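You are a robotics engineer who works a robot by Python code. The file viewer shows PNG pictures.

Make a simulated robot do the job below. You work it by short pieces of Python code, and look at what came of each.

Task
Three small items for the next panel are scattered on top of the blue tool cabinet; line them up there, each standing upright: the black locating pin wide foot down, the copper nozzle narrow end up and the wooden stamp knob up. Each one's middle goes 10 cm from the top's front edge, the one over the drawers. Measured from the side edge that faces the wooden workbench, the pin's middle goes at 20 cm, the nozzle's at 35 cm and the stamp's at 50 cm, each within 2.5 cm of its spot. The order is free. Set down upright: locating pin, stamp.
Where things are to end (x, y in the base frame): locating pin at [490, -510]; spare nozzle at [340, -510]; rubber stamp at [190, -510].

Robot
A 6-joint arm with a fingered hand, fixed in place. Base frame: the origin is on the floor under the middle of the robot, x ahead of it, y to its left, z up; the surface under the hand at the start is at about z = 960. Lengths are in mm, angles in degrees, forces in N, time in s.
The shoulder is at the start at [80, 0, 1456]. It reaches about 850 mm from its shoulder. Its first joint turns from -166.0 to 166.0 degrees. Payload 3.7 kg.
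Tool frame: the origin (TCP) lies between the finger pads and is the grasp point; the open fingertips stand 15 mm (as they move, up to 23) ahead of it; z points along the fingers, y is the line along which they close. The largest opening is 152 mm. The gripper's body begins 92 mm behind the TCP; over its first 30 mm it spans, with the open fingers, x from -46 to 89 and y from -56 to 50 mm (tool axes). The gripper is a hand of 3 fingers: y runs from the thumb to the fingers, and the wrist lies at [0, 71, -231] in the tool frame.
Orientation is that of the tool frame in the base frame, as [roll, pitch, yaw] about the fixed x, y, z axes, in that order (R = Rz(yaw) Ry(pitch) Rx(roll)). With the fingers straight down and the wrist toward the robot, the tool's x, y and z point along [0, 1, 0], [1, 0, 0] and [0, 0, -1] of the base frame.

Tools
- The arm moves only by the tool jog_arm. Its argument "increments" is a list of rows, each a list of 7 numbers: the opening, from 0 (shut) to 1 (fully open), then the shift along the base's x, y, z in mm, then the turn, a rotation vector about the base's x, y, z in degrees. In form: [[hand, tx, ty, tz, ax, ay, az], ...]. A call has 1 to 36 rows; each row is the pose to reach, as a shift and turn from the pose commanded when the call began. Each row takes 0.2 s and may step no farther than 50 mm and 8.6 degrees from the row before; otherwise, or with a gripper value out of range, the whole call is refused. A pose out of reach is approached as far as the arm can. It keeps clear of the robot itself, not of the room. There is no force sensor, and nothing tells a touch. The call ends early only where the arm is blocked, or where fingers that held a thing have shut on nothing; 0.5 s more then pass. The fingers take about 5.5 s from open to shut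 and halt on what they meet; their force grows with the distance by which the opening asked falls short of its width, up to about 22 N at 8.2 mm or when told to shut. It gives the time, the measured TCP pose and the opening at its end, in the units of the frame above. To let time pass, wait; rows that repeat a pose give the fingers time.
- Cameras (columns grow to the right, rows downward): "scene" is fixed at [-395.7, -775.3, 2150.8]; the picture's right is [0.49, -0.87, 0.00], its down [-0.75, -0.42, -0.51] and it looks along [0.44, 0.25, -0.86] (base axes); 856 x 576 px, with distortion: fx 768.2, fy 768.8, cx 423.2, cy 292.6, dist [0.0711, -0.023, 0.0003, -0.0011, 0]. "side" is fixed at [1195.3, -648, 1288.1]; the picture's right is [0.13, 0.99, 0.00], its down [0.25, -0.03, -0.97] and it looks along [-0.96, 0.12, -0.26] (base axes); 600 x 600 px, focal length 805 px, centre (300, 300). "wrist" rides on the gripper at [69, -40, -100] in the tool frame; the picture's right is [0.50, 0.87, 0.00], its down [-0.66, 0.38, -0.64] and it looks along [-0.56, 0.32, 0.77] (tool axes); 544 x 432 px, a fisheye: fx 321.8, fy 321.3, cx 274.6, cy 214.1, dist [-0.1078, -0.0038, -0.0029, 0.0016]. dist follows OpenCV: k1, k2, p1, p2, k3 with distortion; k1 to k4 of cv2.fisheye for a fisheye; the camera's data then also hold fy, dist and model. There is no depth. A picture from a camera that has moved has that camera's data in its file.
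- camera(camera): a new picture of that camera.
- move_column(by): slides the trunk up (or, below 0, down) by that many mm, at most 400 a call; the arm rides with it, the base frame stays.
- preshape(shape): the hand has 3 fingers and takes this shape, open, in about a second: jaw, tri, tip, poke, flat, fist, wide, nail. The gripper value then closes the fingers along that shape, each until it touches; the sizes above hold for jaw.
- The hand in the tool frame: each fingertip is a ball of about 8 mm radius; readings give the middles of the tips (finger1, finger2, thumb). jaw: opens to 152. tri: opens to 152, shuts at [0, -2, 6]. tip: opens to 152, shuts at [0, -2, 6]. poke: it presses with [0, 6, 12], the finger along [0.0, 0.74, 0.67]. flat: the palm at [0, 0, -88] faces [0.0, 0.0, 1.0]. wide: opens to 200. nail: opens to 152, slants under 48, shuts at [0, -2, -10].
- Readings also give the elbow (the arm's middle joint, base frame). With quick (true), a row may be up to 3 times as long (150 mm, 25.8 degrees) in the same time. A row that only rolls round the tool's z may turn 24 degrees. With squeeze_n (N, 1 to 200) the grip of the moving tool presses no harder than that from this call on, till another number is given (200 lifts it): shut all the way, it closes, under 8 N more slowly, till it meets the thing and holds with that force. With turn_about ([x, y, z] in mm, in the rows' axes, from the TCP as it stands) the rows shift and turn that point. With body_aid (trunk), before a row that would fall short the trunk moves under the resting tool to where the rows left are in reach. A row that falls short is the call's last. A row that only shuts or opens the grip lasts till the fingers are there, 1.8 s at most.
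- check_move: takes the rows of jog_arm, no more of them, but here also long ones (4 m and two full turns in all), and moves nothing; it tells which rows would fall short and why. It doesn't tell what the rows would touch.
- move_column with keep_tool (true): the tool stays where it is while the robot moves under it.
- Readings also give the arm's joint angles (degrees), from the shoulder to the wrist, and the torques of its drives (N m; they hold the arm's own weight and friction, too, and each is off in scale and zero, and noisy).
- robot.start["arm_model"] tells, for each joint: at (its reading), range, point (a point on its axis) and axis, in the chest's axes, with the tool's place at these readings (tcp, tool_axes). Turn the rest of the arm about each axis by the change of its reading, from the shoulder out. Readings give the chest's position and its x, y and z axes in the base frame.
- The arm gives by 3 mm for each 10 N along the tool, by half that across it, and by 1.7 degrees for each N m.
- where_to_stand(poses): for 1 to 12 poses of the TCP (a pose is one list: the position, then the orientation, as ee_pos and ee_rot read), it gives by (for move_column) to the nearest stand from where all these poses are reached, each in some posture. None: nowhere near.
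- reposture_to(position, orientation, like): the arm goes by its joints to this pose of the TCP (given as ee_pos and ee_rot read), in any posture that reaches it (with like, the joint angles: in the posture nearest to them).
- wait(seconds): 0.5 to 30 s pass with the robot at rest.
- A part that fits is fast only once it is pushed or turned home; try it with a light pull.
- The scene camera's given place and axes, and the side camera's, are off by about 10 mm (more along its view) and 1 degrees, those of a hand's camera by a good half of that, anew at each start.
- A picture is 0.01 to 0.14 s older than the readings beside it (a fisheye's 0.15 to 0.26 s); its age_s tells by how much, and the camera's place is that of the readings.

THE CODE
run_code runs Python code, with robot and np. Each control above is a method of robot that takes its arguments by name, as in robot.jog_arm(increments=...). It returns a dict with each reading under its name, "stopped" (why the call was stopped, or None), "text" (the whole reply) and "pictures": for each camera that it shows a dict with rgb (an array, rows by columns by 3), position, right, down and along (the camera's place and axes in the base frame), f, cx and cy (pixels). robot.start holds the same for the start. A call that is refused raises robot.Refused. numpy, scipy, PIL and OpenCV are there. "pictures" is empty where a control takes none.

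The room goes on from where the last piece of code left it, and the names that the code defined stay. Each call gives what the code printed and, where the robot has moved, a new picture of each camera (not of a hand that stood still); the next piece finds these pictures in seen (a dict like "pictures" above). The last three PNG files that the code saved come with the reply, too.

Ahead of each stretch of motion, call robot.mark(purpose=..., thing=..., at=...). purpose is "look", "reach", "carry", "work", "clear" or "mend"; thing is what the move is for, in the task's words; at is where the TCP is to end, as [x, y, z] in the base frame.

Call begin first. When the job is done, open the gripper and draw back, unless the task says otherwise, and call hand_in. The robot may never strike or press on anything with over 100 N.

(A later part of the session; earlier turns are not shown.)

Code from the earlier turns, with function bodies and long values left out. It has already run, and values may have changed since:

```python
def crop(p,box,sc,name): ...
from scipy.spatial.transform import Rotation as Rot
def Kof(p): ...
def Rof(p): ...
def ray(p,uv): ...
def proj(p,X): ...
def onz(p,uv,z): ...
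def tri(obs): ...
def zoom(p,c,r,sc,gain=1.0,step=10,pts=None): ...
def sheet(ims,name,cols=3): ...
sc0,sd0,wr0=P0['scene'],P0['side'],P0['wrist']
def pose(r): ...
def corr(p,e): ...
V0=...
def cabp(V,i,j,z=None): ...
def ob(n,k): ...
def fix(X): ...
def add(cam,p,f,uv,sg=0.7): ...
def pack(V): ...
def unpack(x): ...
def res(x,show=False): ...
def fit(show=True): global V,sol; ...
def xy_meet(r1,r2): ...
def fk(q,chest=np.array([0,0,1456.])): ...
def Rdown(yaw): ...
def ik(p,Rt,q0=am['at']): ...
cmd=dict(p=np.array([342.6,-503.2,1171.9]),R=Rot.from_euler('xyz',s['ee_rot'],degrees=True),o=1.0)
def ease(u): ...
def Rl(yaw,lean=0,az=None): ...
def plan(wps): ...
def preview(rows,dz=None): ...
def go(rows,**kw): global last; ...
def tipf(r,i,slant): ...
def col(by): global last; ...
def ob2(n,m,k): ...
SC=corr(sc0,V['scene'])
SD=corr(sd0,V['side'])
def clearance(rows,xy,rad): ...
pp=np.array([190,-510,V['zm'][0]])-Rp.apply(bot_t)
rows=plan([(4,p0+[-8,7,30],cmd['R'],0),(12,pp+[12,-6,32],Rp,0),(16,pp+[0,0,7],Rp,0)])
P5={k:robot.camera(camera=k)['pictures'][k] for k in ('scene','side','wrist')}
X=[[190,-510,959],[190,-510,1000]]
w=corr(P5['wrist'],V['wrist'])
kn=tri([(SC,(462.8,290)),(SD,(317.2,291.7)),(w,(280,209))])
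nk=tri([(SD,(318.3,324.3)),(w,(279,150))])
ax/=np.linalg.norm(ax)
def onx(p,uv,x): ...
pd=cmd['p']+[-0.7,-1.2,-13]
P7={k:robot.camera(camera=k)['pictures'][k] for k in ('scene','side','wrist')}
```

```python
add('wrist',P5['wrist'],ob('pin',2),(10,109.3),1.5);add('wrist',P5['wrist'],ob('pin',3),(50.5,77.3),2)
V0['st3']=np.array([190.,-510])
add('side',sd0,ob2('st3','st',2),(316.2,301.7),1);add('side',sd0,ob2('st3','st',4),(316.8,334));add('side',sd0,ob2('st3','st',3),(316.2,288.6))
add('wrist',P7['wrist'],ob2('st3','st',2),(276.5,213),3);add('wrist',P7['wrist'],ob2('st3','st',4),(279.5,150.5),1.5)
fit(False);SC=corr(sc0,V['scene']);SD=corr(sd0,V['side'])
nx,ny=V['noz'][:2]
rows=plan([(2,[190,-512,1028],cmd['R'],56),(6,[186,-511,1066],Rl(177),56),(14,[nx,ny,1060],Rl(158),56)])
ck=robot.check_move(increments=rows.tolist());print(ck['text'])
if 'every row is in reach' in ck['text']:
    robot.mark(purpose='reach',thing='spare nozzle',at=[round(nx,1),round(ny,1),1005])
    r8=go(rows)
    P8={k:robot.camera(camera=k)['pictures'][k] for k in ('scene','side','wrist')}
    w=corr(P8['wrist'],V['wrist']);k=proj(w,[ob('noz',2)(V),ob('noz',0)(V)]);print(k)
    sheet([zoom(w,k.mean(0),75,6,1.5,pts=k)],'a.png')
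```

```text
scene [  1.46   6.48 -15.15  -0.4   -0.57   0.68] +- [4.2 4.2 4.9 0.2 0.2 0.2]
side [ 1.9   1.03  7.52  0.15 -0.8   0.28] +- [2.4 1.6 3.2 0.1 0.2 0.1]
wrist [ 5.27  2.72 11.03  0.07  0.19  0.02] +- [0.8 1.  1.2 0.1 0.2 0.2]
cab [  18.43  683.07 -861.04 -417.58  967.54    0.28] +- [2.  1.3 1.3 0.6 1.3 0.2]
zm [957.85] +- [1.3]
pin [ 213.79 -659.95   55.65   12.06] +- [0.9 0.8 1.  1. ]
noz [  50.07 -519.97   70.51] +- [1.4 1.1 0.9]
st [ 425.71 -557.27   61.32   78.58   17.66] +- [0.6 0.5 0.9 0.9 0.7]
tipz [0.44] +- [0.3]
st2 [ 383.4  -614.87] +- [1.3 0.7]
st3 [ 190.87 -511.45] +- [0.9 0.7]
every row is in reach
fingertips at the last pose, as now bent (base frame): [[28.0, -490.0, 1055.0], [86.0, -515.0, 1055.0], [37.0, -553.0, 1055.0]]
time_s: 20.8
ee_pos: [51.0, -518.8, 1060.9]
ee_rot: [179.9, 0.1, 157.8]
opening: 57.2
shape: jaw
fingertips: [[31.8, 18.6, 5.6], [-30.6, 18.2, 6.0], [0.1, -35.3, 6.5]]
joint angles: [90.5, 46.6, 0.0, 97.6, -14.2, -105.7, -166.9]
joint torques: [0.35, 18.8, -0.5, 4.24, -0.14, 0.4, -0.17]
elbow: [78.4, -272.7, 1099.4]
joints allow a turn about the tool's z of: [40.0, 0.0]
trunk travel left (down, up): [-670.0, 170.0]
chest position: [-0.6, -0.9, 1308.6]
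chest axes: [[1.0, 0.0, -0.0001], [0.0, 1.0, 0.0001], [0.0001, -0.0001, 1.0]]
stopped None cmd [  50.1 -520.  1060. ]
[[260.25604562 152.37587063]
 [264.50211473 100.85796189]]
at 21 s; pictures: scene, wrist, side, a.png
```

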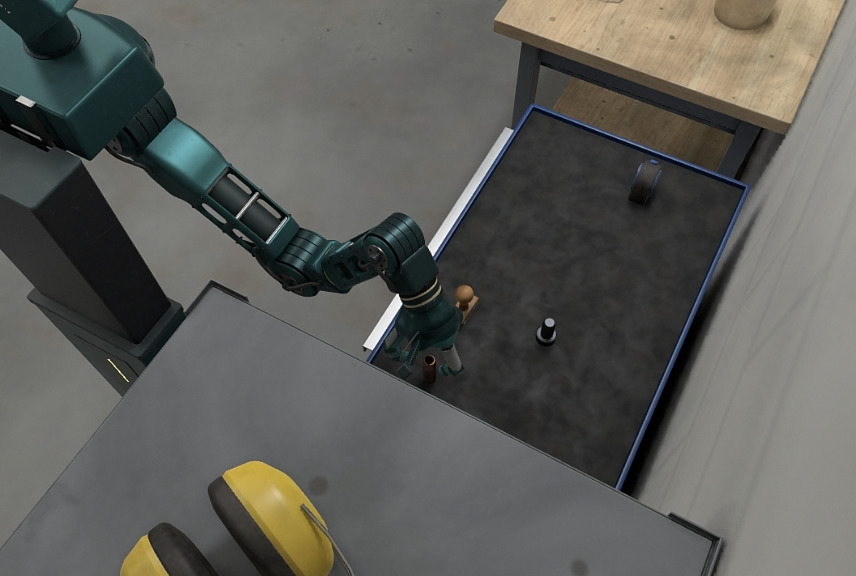

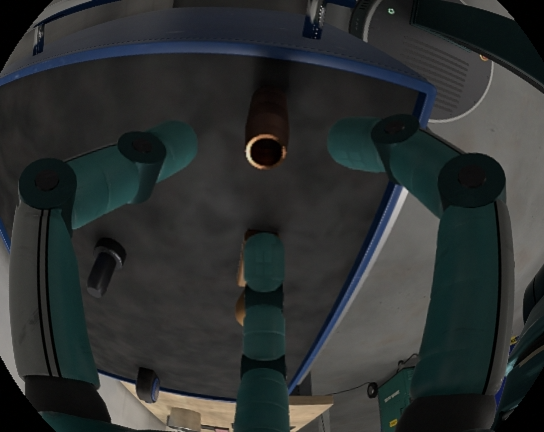

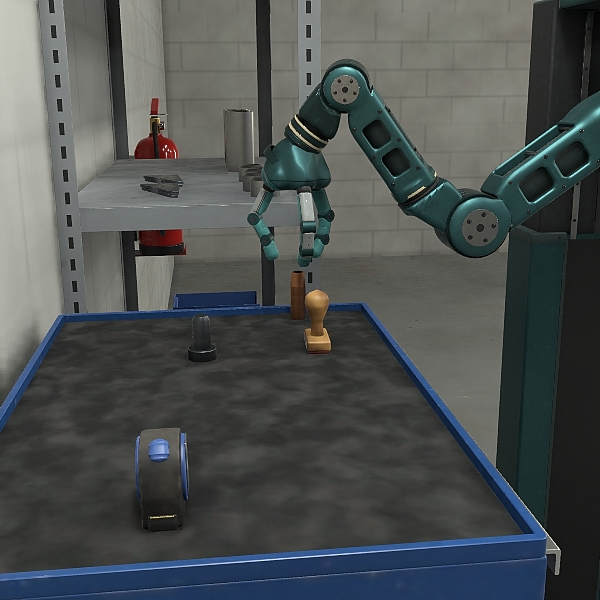

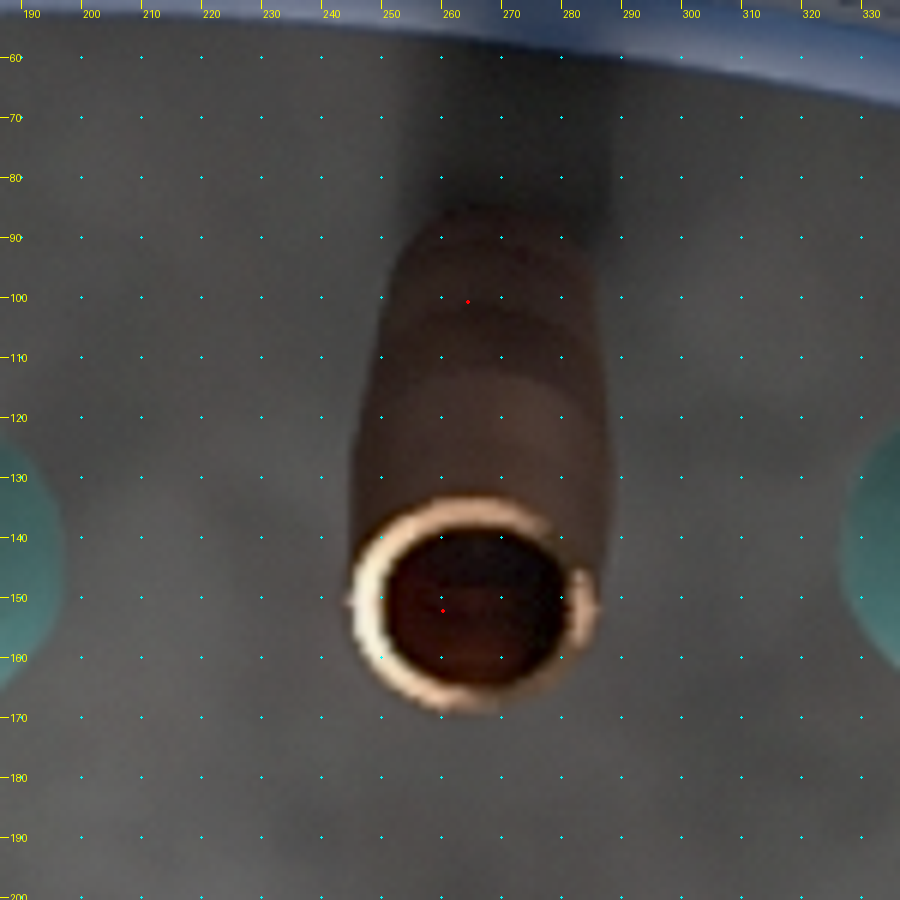

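```python
a=onz(w,(265.5,151.3),1028.6);b=onz(w,(268.5,100.5),958.3);print(a,b)
d=(a[:2]+b[:2])/2-np.array(r8['ee_pos'][:2]);print(d)
pn=np.r_[cmd['p'][:2]+d,1004]
robot.mark(purpose='reach',thing='spare nozzle',at=pn.round(1).tolist())
r9=go(plan([(7,pn,cmd['R'],44)]))
```

```text
[  49.07978564 -517.72505496 1028.6       ] [  49.32518983 -517.46597837  958.3       ]
[-1.79751226  1.20448334]
time_s: 22.5
ee_pos: [49.3, -518.5, 1003.9]
ee_rot: [179.9, 0.1, 157.8]
opening: 42.7
shape: jaw
fingertips: [[25.8, 14.9, 6.3], [-26.1, 15.3, 6.2], [-0.2, -30.7, 6.1]]
joint angles: [90.6, 40.1, 0.0, 96.2, -13.7, -98.1, -165.0]
joint torques: [0.0, 17.29, -0.57, 5.95, -0.12, 0.45, -0.16]
elbow: [79.0, -243.3, 1069.7]
joints allow a turn about the tool's z of: [60.0, 0.0]
trunk travel left (down, up): [-670.0, 170.0]
chest position: [-0.8, -1.0, 1308.6]
chest axes: [[1.0, 0.0, 0.0001], [0.0, 1.0, 0.0003], [-0.0001, -0.0003, 1.0]]
stopped None cmd [  48.3 -518.8 1004. ]
at 23 s; pictures: scene, wrist, side
```

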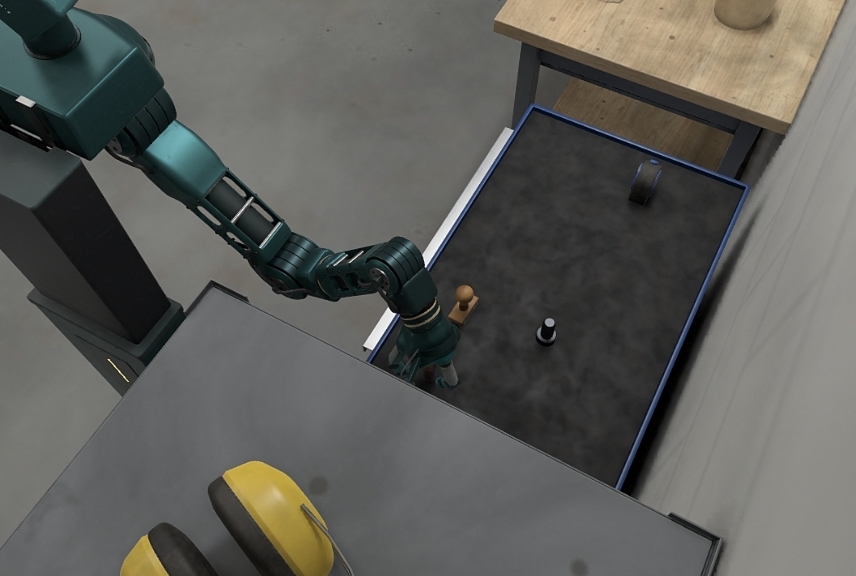

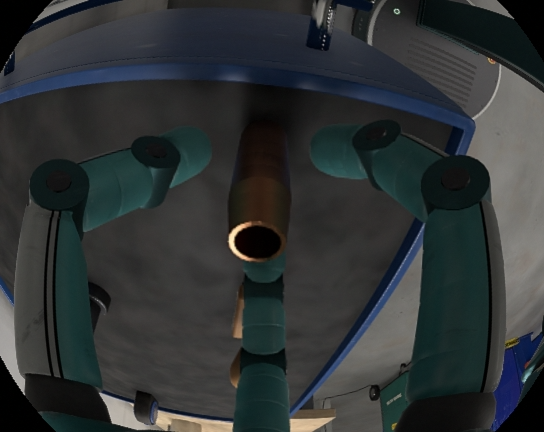

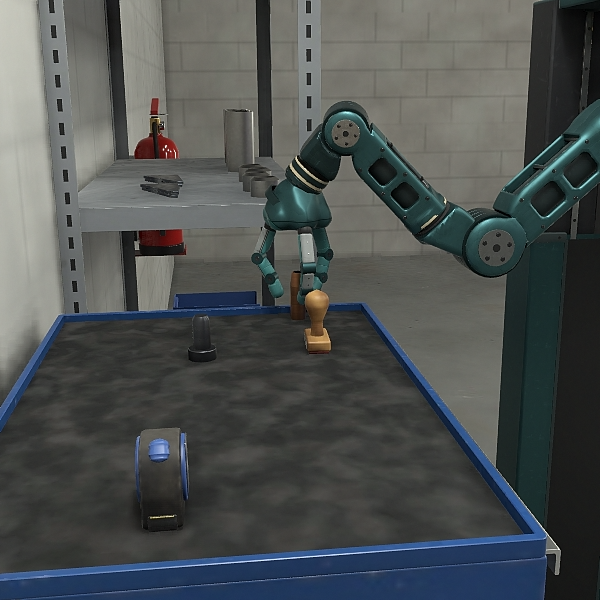

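```python
P9=dict(seen)
r10=go([[0,0,0,0,0,0,0]],squeeze_n=8)
P10={k:robot.camera(camera=k)['pictures'][k] for k in ('scene','side','wrist')}
sheet([zoom(P9['wrist'],(262,190),85,4,1.6),zoom(P10['wrist'],(262,190),85,4,1.6),zoom(P10['side'],(298,295),34,10,1.4)],'a.png')
```

```text
time_s: 24.4
ee_pos: [49.4, -518.4, 1003.9]
ee_rot: [179.9, 0.1, 157.8]
opening: 14.6
shape: jaw
fingertips: [[13.8, 8.3, 6.6], [-14.9, 7.9, 5.9], [-1.4, -15.3, 6.3]]
joint angles: [90.6, 40.0, 0.0, 96.2, -13.7, -98.1, -165.0]
joint torques: [1.15, 18.34, -0.87, 5.71, -0.14, 0.51, -0.2]
elbow: [79.0, -243.3, 1069.7]
joints allow a turn about the tool's z of: [60.0, 0.0]
trunk travel left (down, up): [-670.0, 170.0]
chest position: [-0.7, -1.0, 1308.6]
chest axes: [[1.0, 0.0, 0.0], [0.0, 1.0, 0.0002], [0.0, -0.0002, 1.0]]
stopped None cmd [  48.3 -518.8 1004. ]
at 24 s; pictures: scene, wrist, side
```

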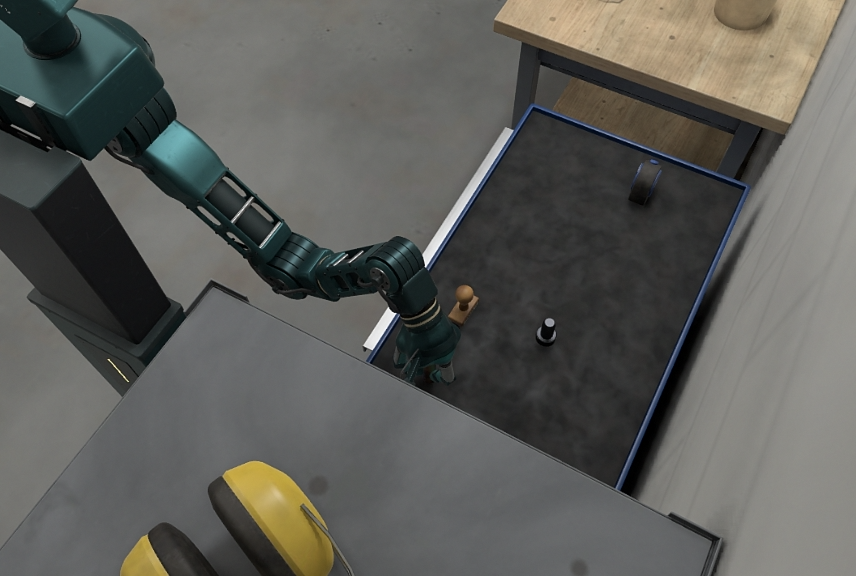

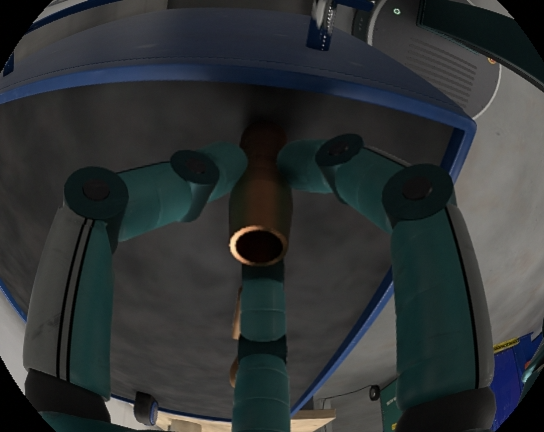

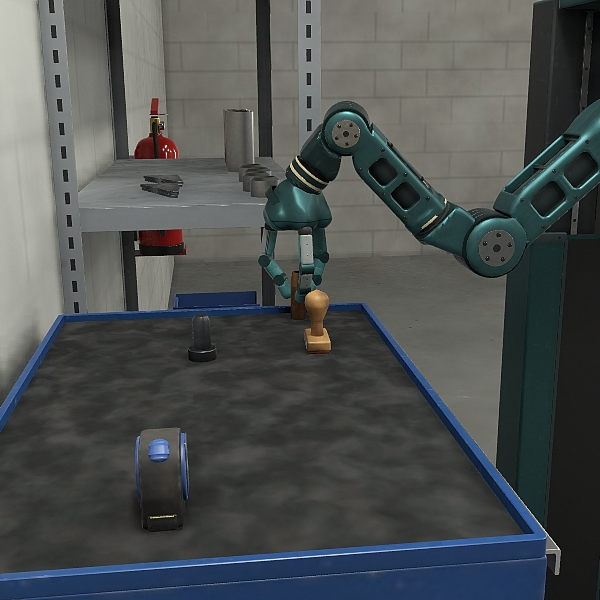

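```python
p0=cmd['p'].copy()
pq=np.array([339,-510.5,1004])
rows=plan([(3,p0+[3,-1,32],cmd['R'],0),(7,[80,-529,1094],Rl(161),0),(11,[190,-540,1104],Rl(168),0),(15,[303,-520,1088],Rl(177),0),(19,pq+[-2,0,36],Rl(180),0),(22,pq+[0,0,9],Rl(180),0)])
preview(rows)
ck=robot.check_move(increments=rows.tolist())
if 'every row is in reach' in ck['text']:
    robot.mark(purpose='carry',thing='spare nozzle',at=pq.tolist())
    r11=go(rows)
    P11={k:robot.camera(camera=k)['pictures'][k] for k in ('scene','side','wrist')}
    X=[[340,-510,958.5],[340,-510,1000],[340,-510,1038]]
    sheet([zoom(P10['wrist'],(262,190),85,3,1.8),zoom(P11['wrist'],(262,190),85,3,1.8),zoom(P11['side'],proj(SD,X)[1],42,7,1.4,pts=proj(SD,X))],'a.png')
```

```text
max step 33.7 2.6
0 [  49. -519. 1010.] [  91.   41.    0.   96.  -14.  -99. -165.] 0.0
0 [  50. -519. 1022.] [  90.   42.   -0.   97.  -14. -100. -166.] 0.0
0 [  51. -520. 1036.] [  90.   44.    0.   97.  -14. -102. -166.] 0.0
0 [  55. -521. 1051.] [  90.   46.    0.   97.  -14. -104. -167.] 0.0
0 [  61. -523. 1069.] [  89.   48.    0.   96.  -14. -106. -167.] 0.0
0 [  69. -526. 1085.] [  88.   50.   -0.   96.  -14. -108. -167.] 0.0
0 [  80. -529. 1094.] [  87.   52.    0.   95.  -15. -108. -168.] 0.0
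0 [  98. -532. 1098.] [  85.   53.   -0.   94.  -15. -108. -167.] 0.0
0 [ 127. -536. 1101.] [  82.   54.    0.   92.  -16. -108. -166.] 0.0
0 [ 159. -539. 1103.] [  78.   55.   -0.   89.  -17. -107. -165.] 0.0
0 [ 190. -540. 1104.] [  75.   56.    0.   87.  -18. -106. -164.] 0.0
0 [ 221. -537. 1103.] [  72.   56.    0.   86.  -18. -105. -163.] 0.0
0 [ 254. -532. 1099.] [  68.   56.    0.   84.  -18. -104. -162.] 0.0
0 [ 283. -525. 1094.] [  65.   56.    0.   83.  -19. -103. -161.] 0.0
0 [ 303. -520. 1088.] [  63.   56.    0.   82.  -19. -101. -160.] 0.0
0 [ 315. -517. 1079.] [  62.   55.   -0.   81.  -19. -100. -160.] 0.0
0 [ 326. -514. 1066.] [  61.   54.    0.   81.  -19.  -98. -159.] 0.0
0 [ 333. -511. 1052.] [  60.   53.    0.   80.  -19.  -97. -158.] 0.0
0 [ 337. -510. 1040.] [  60.   52.   -0.   79.  -19.  -95. -158.] 0.0
0 [ 338. -510. 1028.] [  60.   51.    0.   79.  -19.  -93. -157.] 0.0
0 [ 339. -510. 1018.] [  60.   50.    0.   78.  -19.  -92. -156.] 0.0
0 [ 339. -510. 1013.] [  60.   49.    0.   78.  -19.  -91. -156.] 0.0
every row is in reach
fingertips at the last pose, as now bent (base frame): [[325.0, -502.0, 1008.0], [354.0, -502.0, 1008.0], [339.0, -525.0, 1008.0]]
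time_s: 29.3
ee_pos: [338.5, -510.7, 1014.0]
ee_rot: [180.0, 0.1, 179.8]
opening: 14.7
shape: jaw
fingertips: [[13.8, 8.3, 6.6], [-14.9, 9.0, 7.7], [-1.4, -15.3, 6.3]]
joint angles: [59.5, 49.3, 0.0, 78.3, -19.1, -91.7, -156.1]
joint torques: [0.46, 20.51, -0.84, 6.04, -0.12, 0.43, -0.27]
elbow: [224.8, -241.4, 1110.5]
joints allow a turn about the tool's z of: [80.0, -10.0]
trunk travel left (down, up): [-670.0, 170.0]
chest position: [-0.6, -1.0, 1308.6]
chest axes: [[1.0, 0.0, -0.0001], [0.0, 1.0, 0.0002], [0.0001, -0.0002, 1.0]]
stopped None cmd [ 339.  -510.5 1013. ]
at 29 s; pictures: scene, wrist, side, a.png
```

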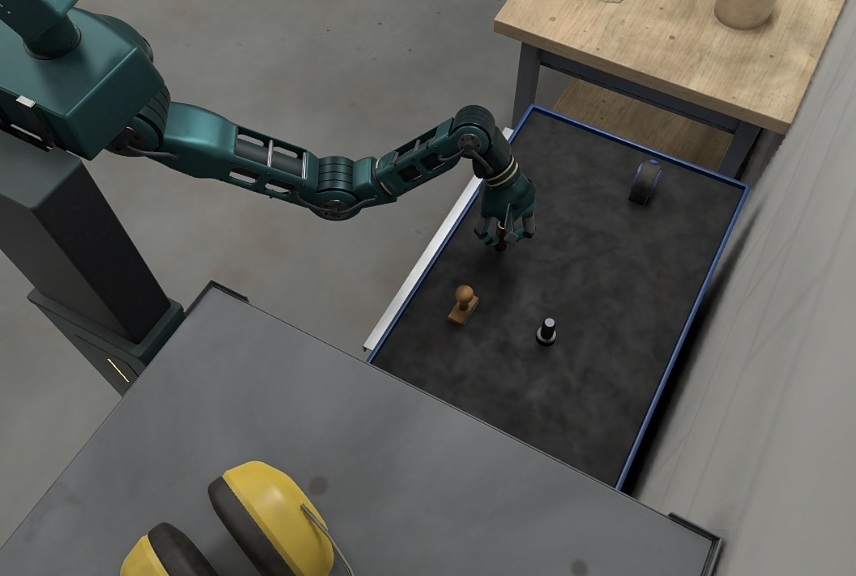

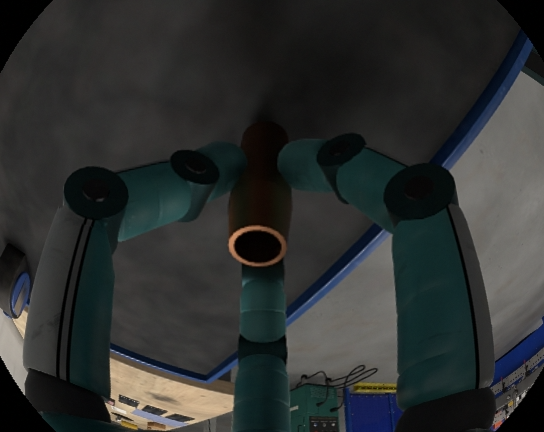

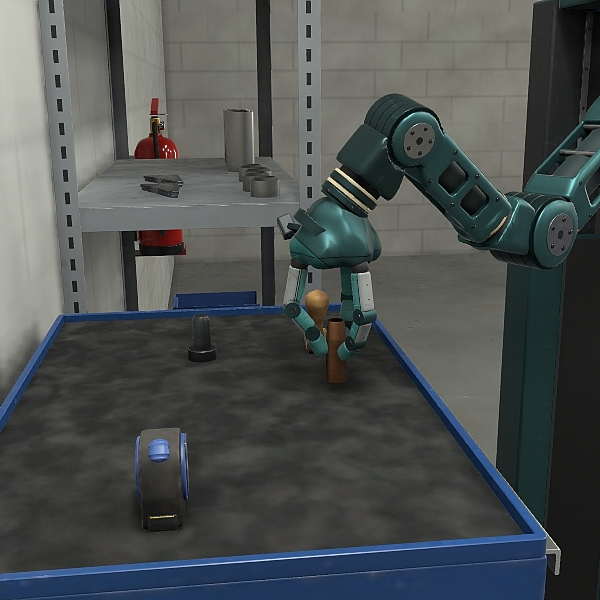

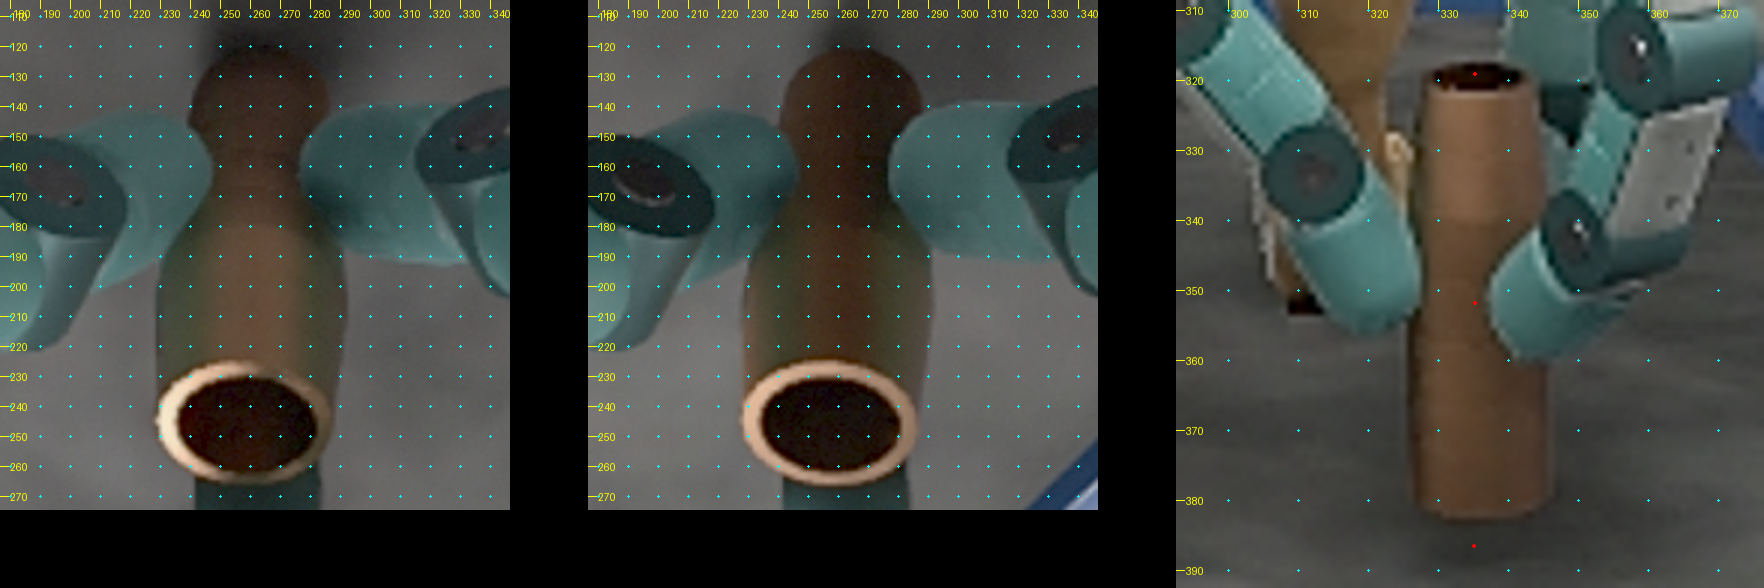

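```python
pd=np.array([339.5,-510.3,1003.5])
robot.mark(purpose='carry',thing='spare nozzle',at=pd.tolist())
r12=go(plan([(4,pd,Rot.from_rotvec(np.radians([-1,-0.7,0]))*cmd['R'],0)]))
robot.mark(purpose='clear',thing='spare nozzle',at=pd.tolist())
r13=go([[52/152,0,0,0,0,0,0]])
P13={k:robot.camera(camera=k)['pictures'][k] for k in ('scene','side','wrist')}
sheet([zoom(P13['wrist'],(262,190),85,3,1.8),zoom(P13['side'],proj(SD,X)[1],42,7,1.4,pts=proj(SD,X))],'a.png')
```

```text
time_s: 30.6
ee_pos: [339.4, -511.1, 1004.3]
ee_rot: [-179.2, 0.5, 179.8]
opening: 14.5
shape: jaw
fingertips: [[13.8, 8.3, 6.6], [-14.9, 9.0, 7.7], [-1.4, -15.3, 6.3]]
joint angles: [59.4, 47.7, 0.0, 79.2, -19.2, -90.1, -155.5]
joint torques: [0.21, 19.44, -0.69, 5.61, -0.17, 0.39, -0.15]
elbow: [221.0, -236.9, 1106.0]
joints allow a turn about the tool's z of: [90.0, -10.0]
trunk travel left (down, up): [-670.0, 170.0]
chest position: [-0.8, -0.9, 1308.6]
chest axes: [[1.0, 0.0, 0.0], [0.0, 1.0, 0.0002], [0.0, -0.0002, 1.0]]
stopped None cmd [ 339.5 -510.3 1003.5]
time_s: 31.9
ee_pos: [339.5, -511.0, 1004.2]
ee_rot: [-179.2, 0.5, 179.8]
opening: 52.1
shape: jaw
fingertips: [[30.8, 17.3, 6.2], [-29.7, 17.6, 5.6], [0.5, -34.1, 6.6]]
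joint angles: [59.4, 47.6, 0.0, 79.2, -19.2, -90.1, -155.5]
joint torques: [0.65, 19.53, -0.57, 5.55, -0.09, 0.37, -0.18]
elbow: [221.0, -236.9, 1106.0]
joints allow a turn about the tool's z of: [90.0, -10.0]
trunk travel left (down, up): [-670.0, 170.0]
chest position: [-0.7, -0.9, 1308.6]
chest axes: [[1.0, 0.0, 0.0], [0.0, 1.0, 0.0002], [0.0, -0.0002, 1.0]]
stopped None cmd [ 339.5 -510.3 1003.5]
at 32 s; pictures: scene, wrist, side, a.png
```

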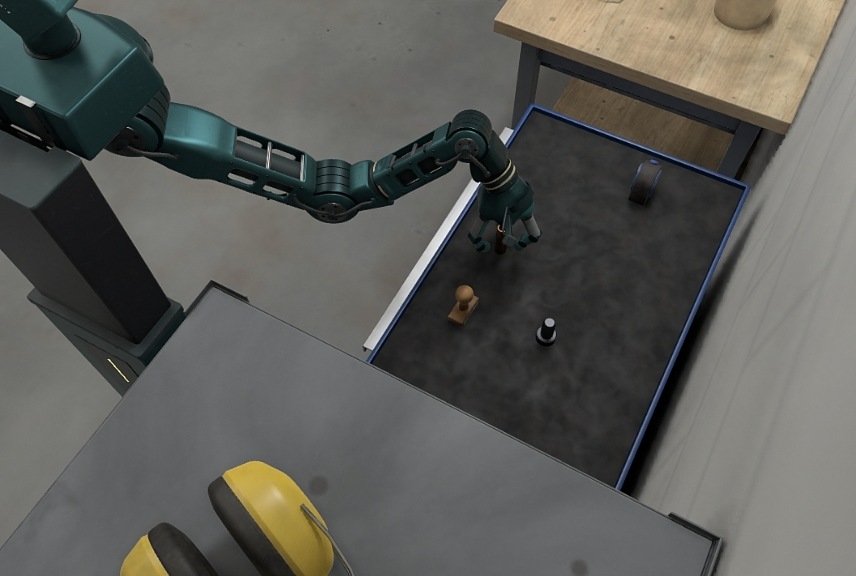

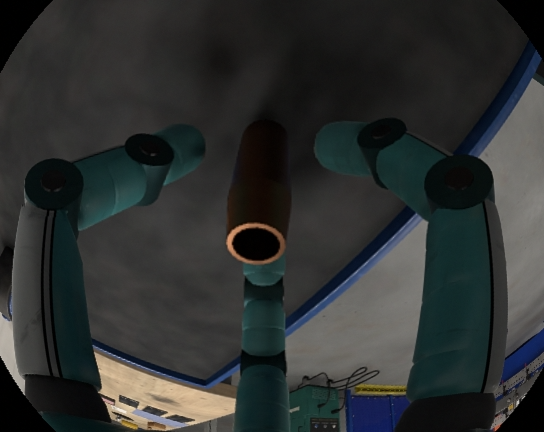

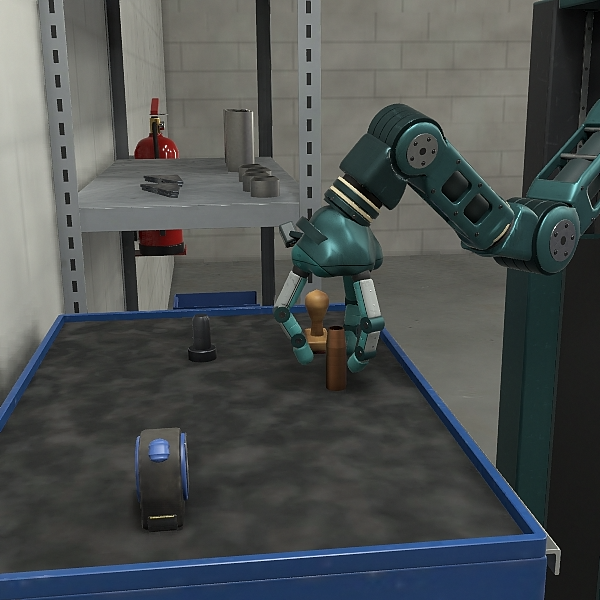

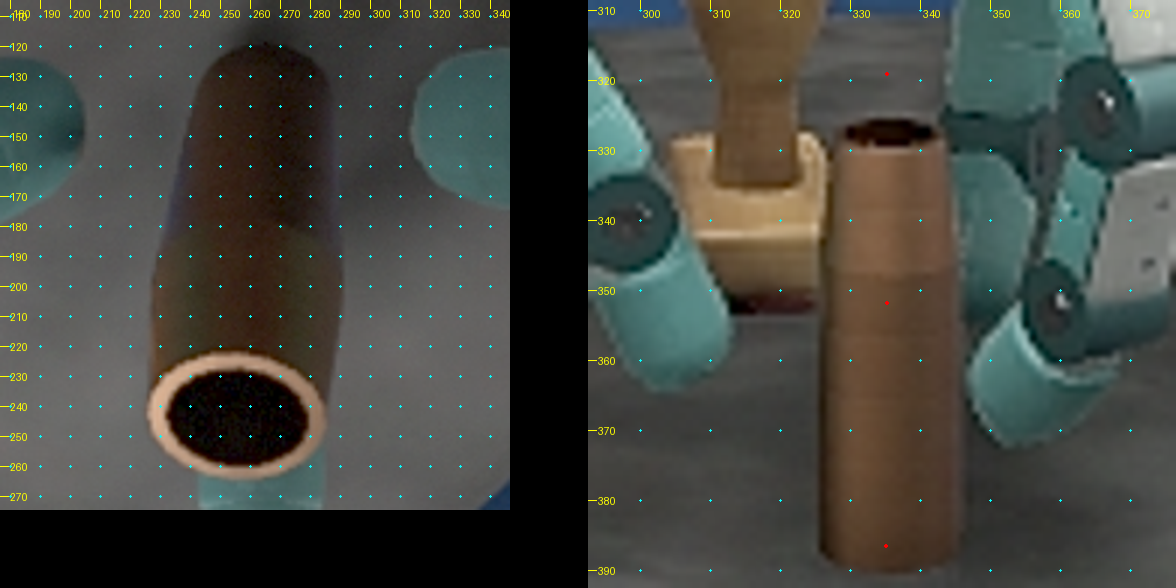

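```python
px,py=V['pin'][:2]
for yaw in (180,186,191):
  for ln in (2,3,4,5):
    print(yaw,ln,[ (ik(np.array([px,py,z+147.4]),Rl(yaw,ln,-78).as_matrix(),[78,62,0,40,-5,-50,-160])[0].round(0)) for z in (1001,1045)])
for yaw in (186,195,205): print(yaw,ik(np.array([490,-510,1001+147.4]),Rl(yaw).as_matrix(),[50,62,0,40,-5,-50,-160]))
Rg=Rl(184,4,-78)
pg=np.array([px,py,994.5])-Rg.apply([0,0,6.5])
rows=plan([(5,[338,-512,1054],cmd['R'],52),(10,[280,-582,1062],Rl(182,2.8,-75),52),(15,pg+[0,1,42],Rg,52)])
preview(rows)
```

```text
180 2 [array([  77.,   70.,   -0.,   29.,  -10.,  -58., -165.]), array([  77.,   72.,    0.,   34.,   -9.,  -65., -166.])]
180 3 [array([  77.,   68.,    0.,   33.,  -10.,  -59., -165.]), array([  77.,   70.,    0.,   38.,   -9.,  -66., -166.])]
180 4 [array([  77.,   66.,   -0.,   37.,  -10.,  -60., -165.]), array([  77.,   68.,   -0.,   41.,   -9.,  -66., -167.])]
180 5 [array([  77.,   64.,    0.,   40.,   -9.,  -61., -166.]), array([  77.,   67.,   -0.,   44.,   -9.,  -67., -167.])]
186 2 [array([  78.,   69.,    0.,   30.,   -5.,  -58., -173.]), array([  78.,   71.,    0.,   35.,   -4.,  -65., -173.])]
186 3 [array([  78.,   67.,   -0.,   35.,   -5.,  -59., -173.]), array([  78.,   70.,   -0.,   39.,   -4.,  -66., -174.])]
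186 4 [array([  78.,   65.,    0.,   38.,   -5.,  -60., -173.]), array([  78.,   68.,    0.,   42.,   -4.,  -66., -174.])]
186 5 [array([  78.,   64.,    0.,   41.,   -5.,  -60., -173.]), array([  78.,   67.,   -0.,   45.,   -4.,  -67., -174.])]
191 2 [array([  78.,   69.,   -0.,   31.,   -0.,  -58., -179.]), array([  78.,   71.,   -0.,   36.,   -0.,  -65., -179.])]
191 3 [array([  79.,   67.,   -0.,   35.,   -0.,  -59., -179.]), array([  79.,   69.,    0.,   39.,   -0.,  -66., -179.])]
191 4 [array([  79.,   65.,    0.,   39.,   -0.,  -60., -179.]), array([  79.,   68.,    0.,   42.,   -0.,  -66., -179.])]
191 5 [array([  79.,   64.,   -0.,   42.,   -0.,  -60., -179.]), array([  79.,   66.,   -0.,   45.,   -0.,  -67., -179.])]
186 (array([  47.54039993,   69.84986692,    0.        ,   29.4013288 ,  -24.46258528,  -67.23731577, -140.5025999 ]), np.float64(3.744109565492114e-24))
195 (array([  48.45355936,   66.91605997,    0.        ,   36.01145   ,  -18.16008481,  -67.11595957, -151.78460057]), np.float64(1.7878259781036932e-21))
205 (array([  49.57402789,   65.1507376 ,   -0.        ,   39.97073291,  -10.73348716,  -66.5384905 , -163.74513201]), np.float64(8.687122832100932e-27))
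max step 27.1 0.7
52 [ 339. -510. 1008.] [  60.   48.   -0.   80.  -19.  -90. -156.] 0.0
52 [ 339. -511. 1020.] [  60.   49.    0.   80.  -19.  -92. -156.] 0.0
52 [ 339. -511. 1034.] [  60.   50.   -0.   80.  -19.  -94. -157.] 0.0
52 [ 339. -511. 1047.] [  60.   52.    0.   81.  -19.  -95. -158.] 0.0
52 [ 338. -512. 1054.] [  60.   53.   -0.   81.  -19.  -96. -158.] 0.0
52 [ 334. -517. 1057.] [  60.   53.    0.   80.  -18.  -96. -158.] 0.0
52 [ 323. -530. 1059.] [  62.   54.    0.   79.  -17.  -94. -160.] 0.0
52 [ 309. -547. 1061.] [  64.   55.    0.   76.  -16.  -92. -161.] 0.0
52 [ 294. -565. 1062.] [  67.   57.    0.   73.  -14.  -89. -163.] 0.0
52 [ 280. -582. 1062.] [  69.   58.    0.   69.  -12.  -86. -164.] 0.0
52 [ 265. -599. 1060.] [  71.   60.    0.   65.  -11.  -83. -166.] 0.0
52 [ 248. -619. 1055.] [  73.   62.   -0.   59.   -9.  -78. -168.] 0.0
52 [ 231. -639. 1050.] [  75.   64.   -0.   52.   -7.  -73. -169.] 0.0
52 [ 219. -653. 1045.] [  77.   66.    0.   46.   -6.  -69. -171.] 0.0
52 [ 214. -659. 1043.] [  78.   67.   -0.   43.   -6.  -67. -171.] 0.0
every row is in reach
fingertips at the last pose, as now bent (base frame): [[183.0, -644.0, 1036.0], [243.0, -640.0, 1037.0], [216.0, -692.0, 1040.0]]
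at 32 s; pictures: scene, wrist, side
```

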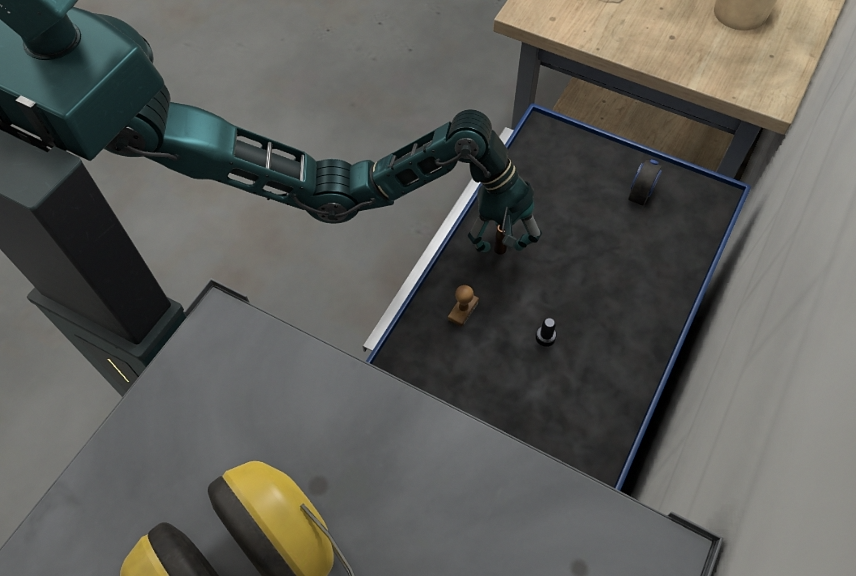

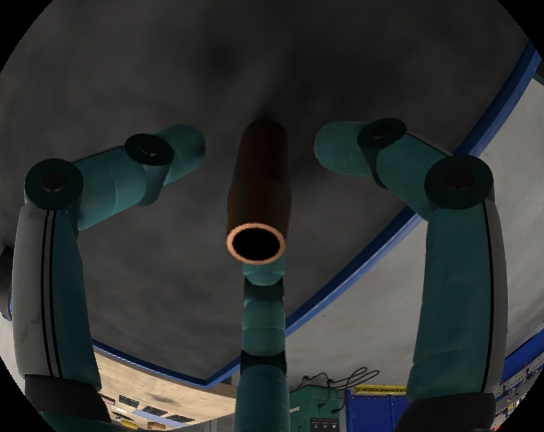

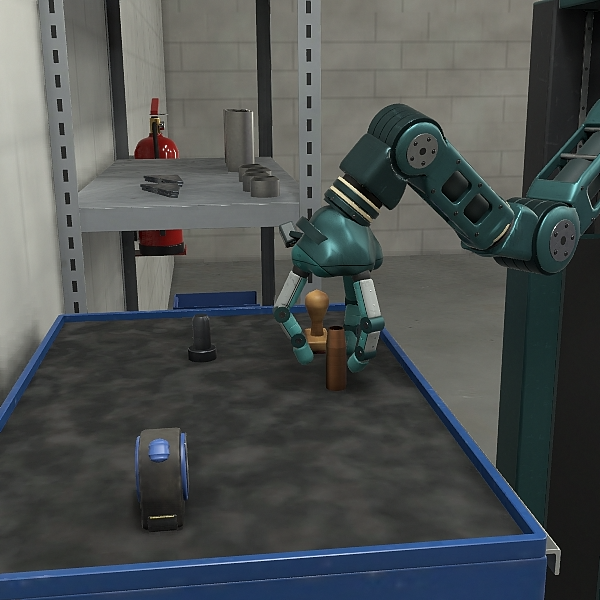

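```python
Rg=Rl(180,2,-78)
pg=np.array([px,py,994.5])-Rg.apply([0,0,6.5])
rows=plan([(5,[338,-512,1055],cmd['R'],52),(10,[280,-582,1062],Rl(180,1.6,-72),52),(15,pg+[0,0,42],Rg,52)])
ck=robot.check_move(increments=rows.tolist());print(ck['text'])
if 'every row is in reach' in ck['text']:
    robot.mark(purpose='reach',thing='locating pin',at=pg.round(1).tolist())
    r14=go(rows)
    P14={k:robot.camera(camera=k)['pictures'][k] for k in ('scene','side','wrist')}
    w=corr(P14['wrist'],V['wrist']);k=proj(w,[ob('pin',2)(V),ob('pin',3)(V)]);print(k)
    sheet([zoom(w,k.mean(0),65,6,1.7,pts=k)],'a.png')
```

```text
every row is in reach
fingertips at the last pose, as now bent (base frame): [[184.0, -643.0, 1037.0], [244.0, -643.0, 1037.0], [214.0, -694.0, 1039.0]]
time_s: 35.4
ee_pos: [214.5, -659.0, 1042.7]
ee_rot: [-178.2, 0.2, 179.9]
opening: 52.2
shape: jaw
fingertips: [[30.8, 17.3, 6.2], [-29.7, 17.6, 5.6], [0.5, -34.1, 6.6]]
joint angles: [77.1, 71.5, 0.0, 34.3, -9.3, -65.1, -166.1]
joint torques: [1.15, 22.59, -0.69, 6.17, -0.12, 0.35, -0.16]
elbow: [153.1, -326.0, 1233.7]
joints allow a turn about the tool's z of: [20.0, 0.0]
trunk travel left (down, up): [-670.0, 170.0]
chest position: [-0.7, -1.0, 1308.6]
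chest axes: [[1.0, 0.0, 0.0], [0.0, 1.0, 0.0002], [0.0, -0.0002, 1.0]]
stopped None cmd [ 213.7 -659.7 1043. ]
[[265.11875068 156.55252497]
 [269.48464515 119.35221518]]
at 35 s; pictures: scene, wrist, side, a.png
```

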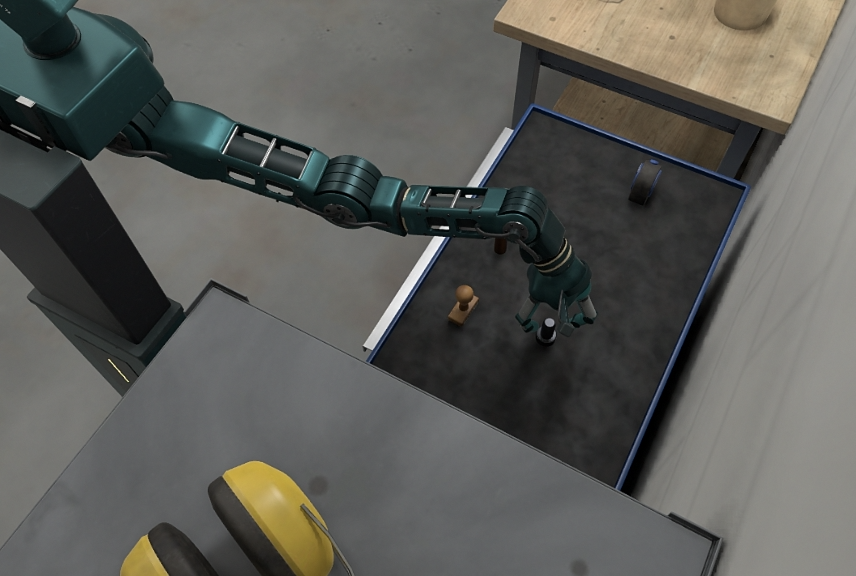

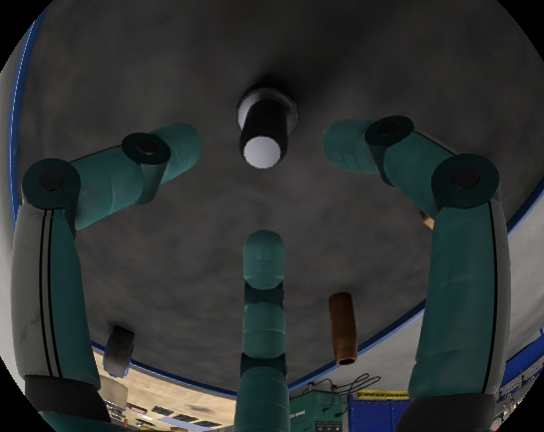

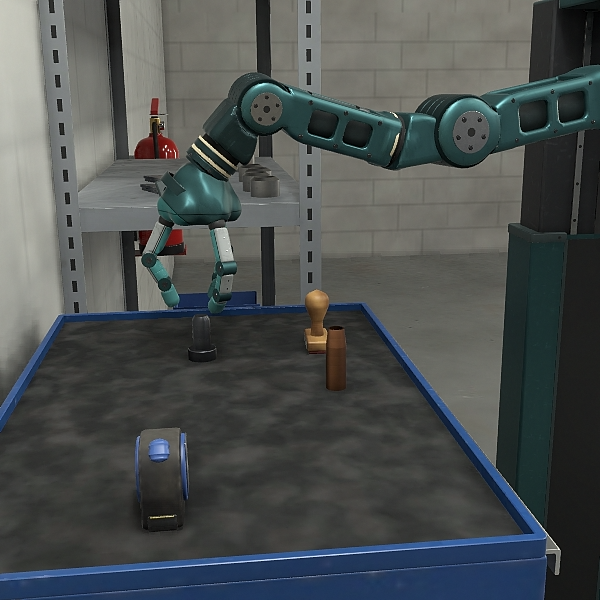

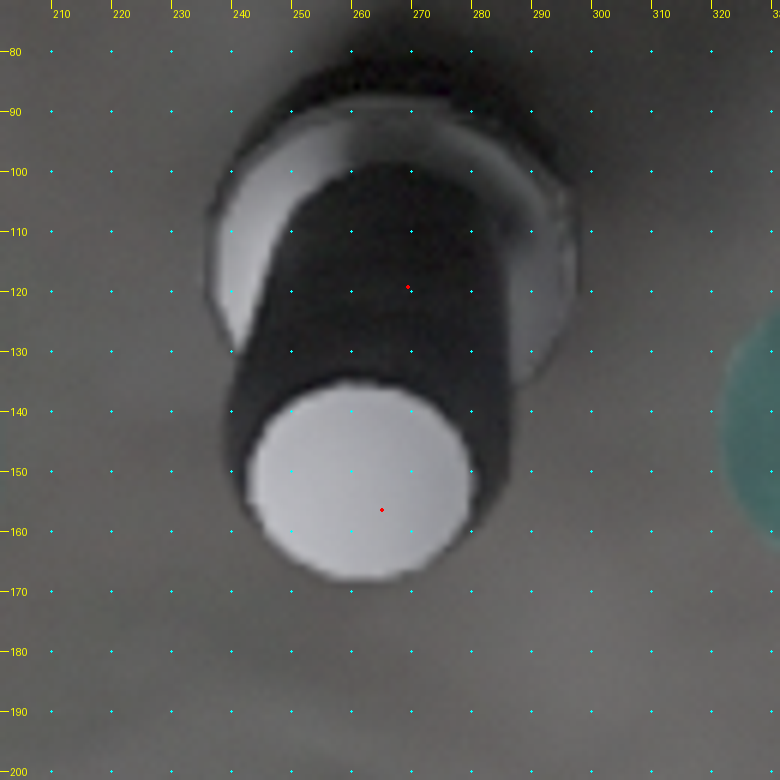

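```python
a=onz(w,(261.7,152.3),1014);b=onz(w,(266.8,116.5),970.4);print(a,b)
d=(a[:2]+b[:2])/2-np.array(r14['ee_pos'][:2])-Rg.apply([0,0,6.5])[:2];print(d)
pn=np.r_[cmd['p'][:2]+d,1000]
robot.mark(purpose='reach',thing='locating pin',at=pn.round(1).tolist())
r15=go(plan([(6,pn,cmd['R'],42)]))
```

```text
[ 212.42832533 -662.37215087 1014.        ] [ 212.82330097 -662.18652149  970.4       ]
[-1.92135094 -3.0574466 ]
time_s: 36.8
ee_pos: [211.9, -661.1, 1001.7]
ee_rot: [-178.2, 0.1, 179.9]
opening: 42.6
shape: jaw
fingertips: [[24.6, 13.3, 6.1], [-24.6, 13.6, 6.3], [0.7, -28.8, 6.3]]
joint angles: [77.4, 71.2, 0.0, 25.7, -10.0, -56.2, -164.6]
joint torques: [-0.04, 23.49, -0.24, 6.92, -0.12, 0.65, -0.17]
elbow: [151.7, -325.7, 1227.8]
joints allow a turn about the tool's z of: [10.0, 0.0]
trunk travel left (down, up): [-670.0, 170.0]
chest position: [-0.7, -1.1, 1308.6]
chest axes: [[1.0, 0.0, 0.0], [0.0, 1.0, 0.0003], [0.0, -0.0003, 1.0]]
stopped None cmd [ 211.8 -662.8 1000. ]
at 37 s; pictures: scene, wrist, side
```

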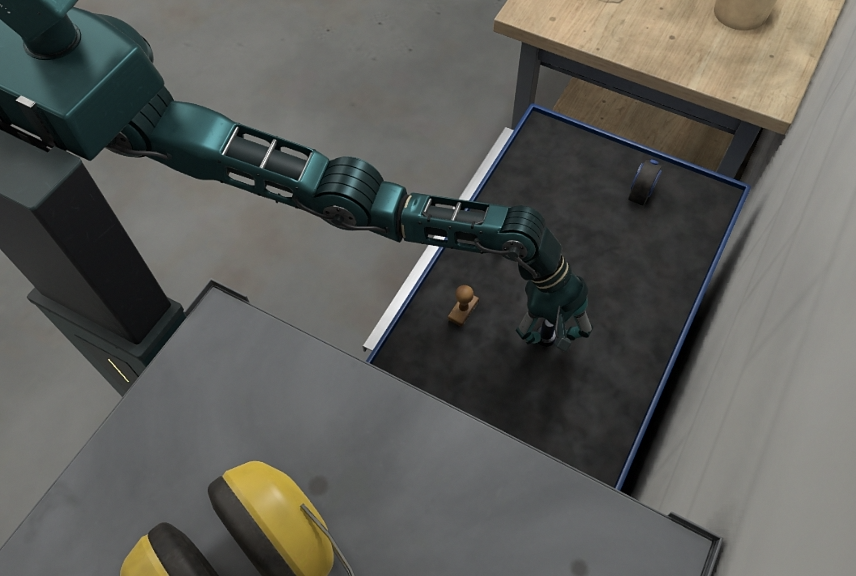

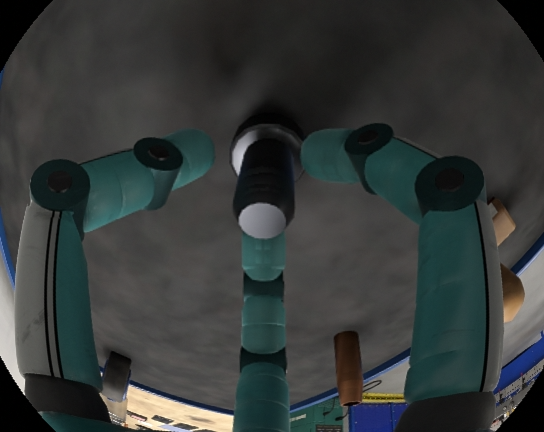

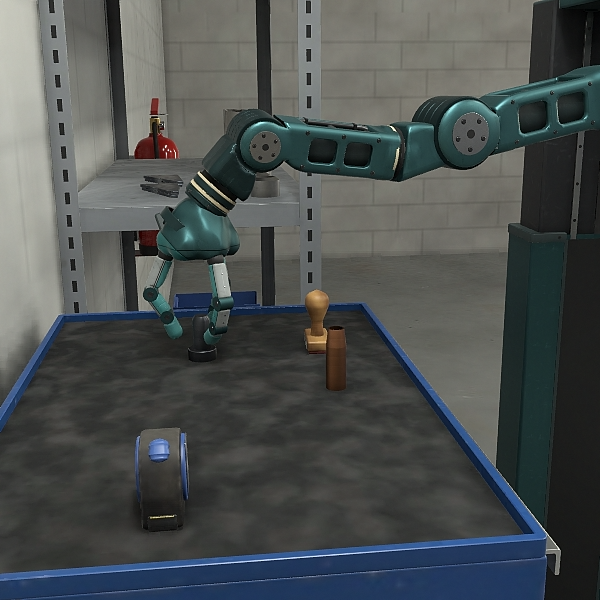

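```python
P15=dict(seen)
r16=go([[0,0,0,0,0,0,0]],squeeze_n=12)
P16={k:robot.camera(camera=k)['pictures'][k] for k in ('scene','side','wrist')}
sheet([zoom(P15['wrist'],(262,175),75,3,1.8),zoom(P16['wrist'],(262,175),75,3,1.8),zoom(P16['side'],(202,338),32,8,1.5)],'b.png')
p0=cmd['p'].copy()
pq=np.array([490,-510,1000.])
def Rz(a): return Rot.from_euler('z',a,degrees=True)
rows=plan([(4,p0+[6,5,30],cmd['R'],0),(10,[365,-605,1036],Rz(7)*cmd['R'],0),(16,pq+[-8,-7,31],Rz(14)*cmd['R'],0),(20,pq+[0,0,9],Rz(15)*cmd['R'],0)])
preview(rows);print(np.linalg.norm(cmd['p'][:2]+rows[:,1:3]-[340,-510],axis=1).min())
print(tri([(SC,(654,161.5)),(SD,(158.5,448))]))
```

```text
time_s: 38.6
ee_pos: [211.8, -661.6, 1001.5]
ee_rot: [-178.1, 0.4, 179.9]
opening: 17.7
shape: jaw
fingertips: [[15.0, 9.0, 5.7], [-17.4, 9.6, 6.4], [0.1, -13.8, 6.6]]
joint angles: [77.4, 71.4, 0.0, 25.3, -10.0, -55.9, -164.6]
joint torques: [0.12, 24.13, -0.6, 6.74, 0.01, 0.58, -0.14]
elbow: [154.8, -327.7, 1235.8]
joints allow a turn about the tool's z of: [10.0, 0.0]
trunk travel left (down, up): [-670.0, 170.0]
chest position: [-0.7, -1.2, 1308.6]
chest axes: [[1.0, -0.0001, 0.0], [0.0001, 1.0, 0.0004], [0.0, -0.0004, 1.0]]
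stopped None cmd [ 211.8 -662.8 1000. ]
max step 33.3 1.5
0 [ 212. -662. 1004.] [  77.   71.   -0.   26.  -10.  -57. -165.] 0.0
0 [ 213. -661. 1014.] [  77.   71.    0.   29.  -10.  -59. -165.] 0.0
0 [ 215. -660. 1024.] [  77.   71.    0.   32.   -9.  -62. -166.] 0.0
0 [ 218. -658. 1030.] [  77.   70.    0.   34.   -9.  -63. -166.] 0.0
0 [ 228. -654. 1032.] [  76.   70.    0.   36.  -10.  -65. -165.] 0.0
0 [ 249. -647. 1033.] [  74.   69.   -0.   37.  -11.  -66. -164.] 0.0
0 [ 277. -638. 1034.] [  71.   69.    0.   38.  -11.  -66. -163.] 0.0
0 [ 309. -628. 1035.] [  68.   69.   -0.   37.  -13.  -67. -161.] 0.0
0 [ 339. -616. 1036.] [  65.   70.    0.   36.  -14.  -66. -160.] 0.0
0 [ 365. -605. 1036.] [  63.   70.    0.   36.  -14.  -66. -158.] 0.0
0 [ 388. -591. 1036.] [  60.   70.   -0.   37.  -15.  -67. -157.] 0.0
0 [ 413. -574. 1035.] [  57.   68.   -0.   39.  -16.  -69. -156.] 0.0
0 [ 437. -555. 1035.] [  55.   67.    0.   42.  -17.  -70. -155.] 0.0
0 [ 458. -538. 1034.] [  52.   67.    0.   43.  -17.  -72. -154.] 0.0
0 [ 474. -524. 1032.] [  50.   66.    0.   44.  -18.  -72. -154.] 0.0
0 [ 482. -517. 1031.] [  49.   66.    0.   44.  -18.  -72. -153.] 0.0
0 [ 485. -514. 1027.] [  49.   66.   -0.   44.  -18.  -72. -153.] 0.0
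0 [ 488. -512. 1019.] [  49.   65.   -0.   44.  -18.  -71. -153.] 0.0
0 [ 489. -511. 1012.] [  48.   64.   -0.   43.  -18.  -70. -153.] 0.0
0 [ 490. -510. 1009.] [  48.   64.   -0.   43.  -18.  -70. -153.] 0.0
every row is in reach
fingertips at the last pose, as now bent (base frame): [[474.0, -505.0, 1003.0], [504.0, -496.0, 1003.0], [494.0, -523.0, 1004.0]]
94.51592924600185
(array([ 613.37417846, -690.30982699, 1020.82148465]), [np.float64(0.4490480555112814), np.float64(0.449048055511703)])
at 39 s; pictures: scene, wrist, side, b.png
```

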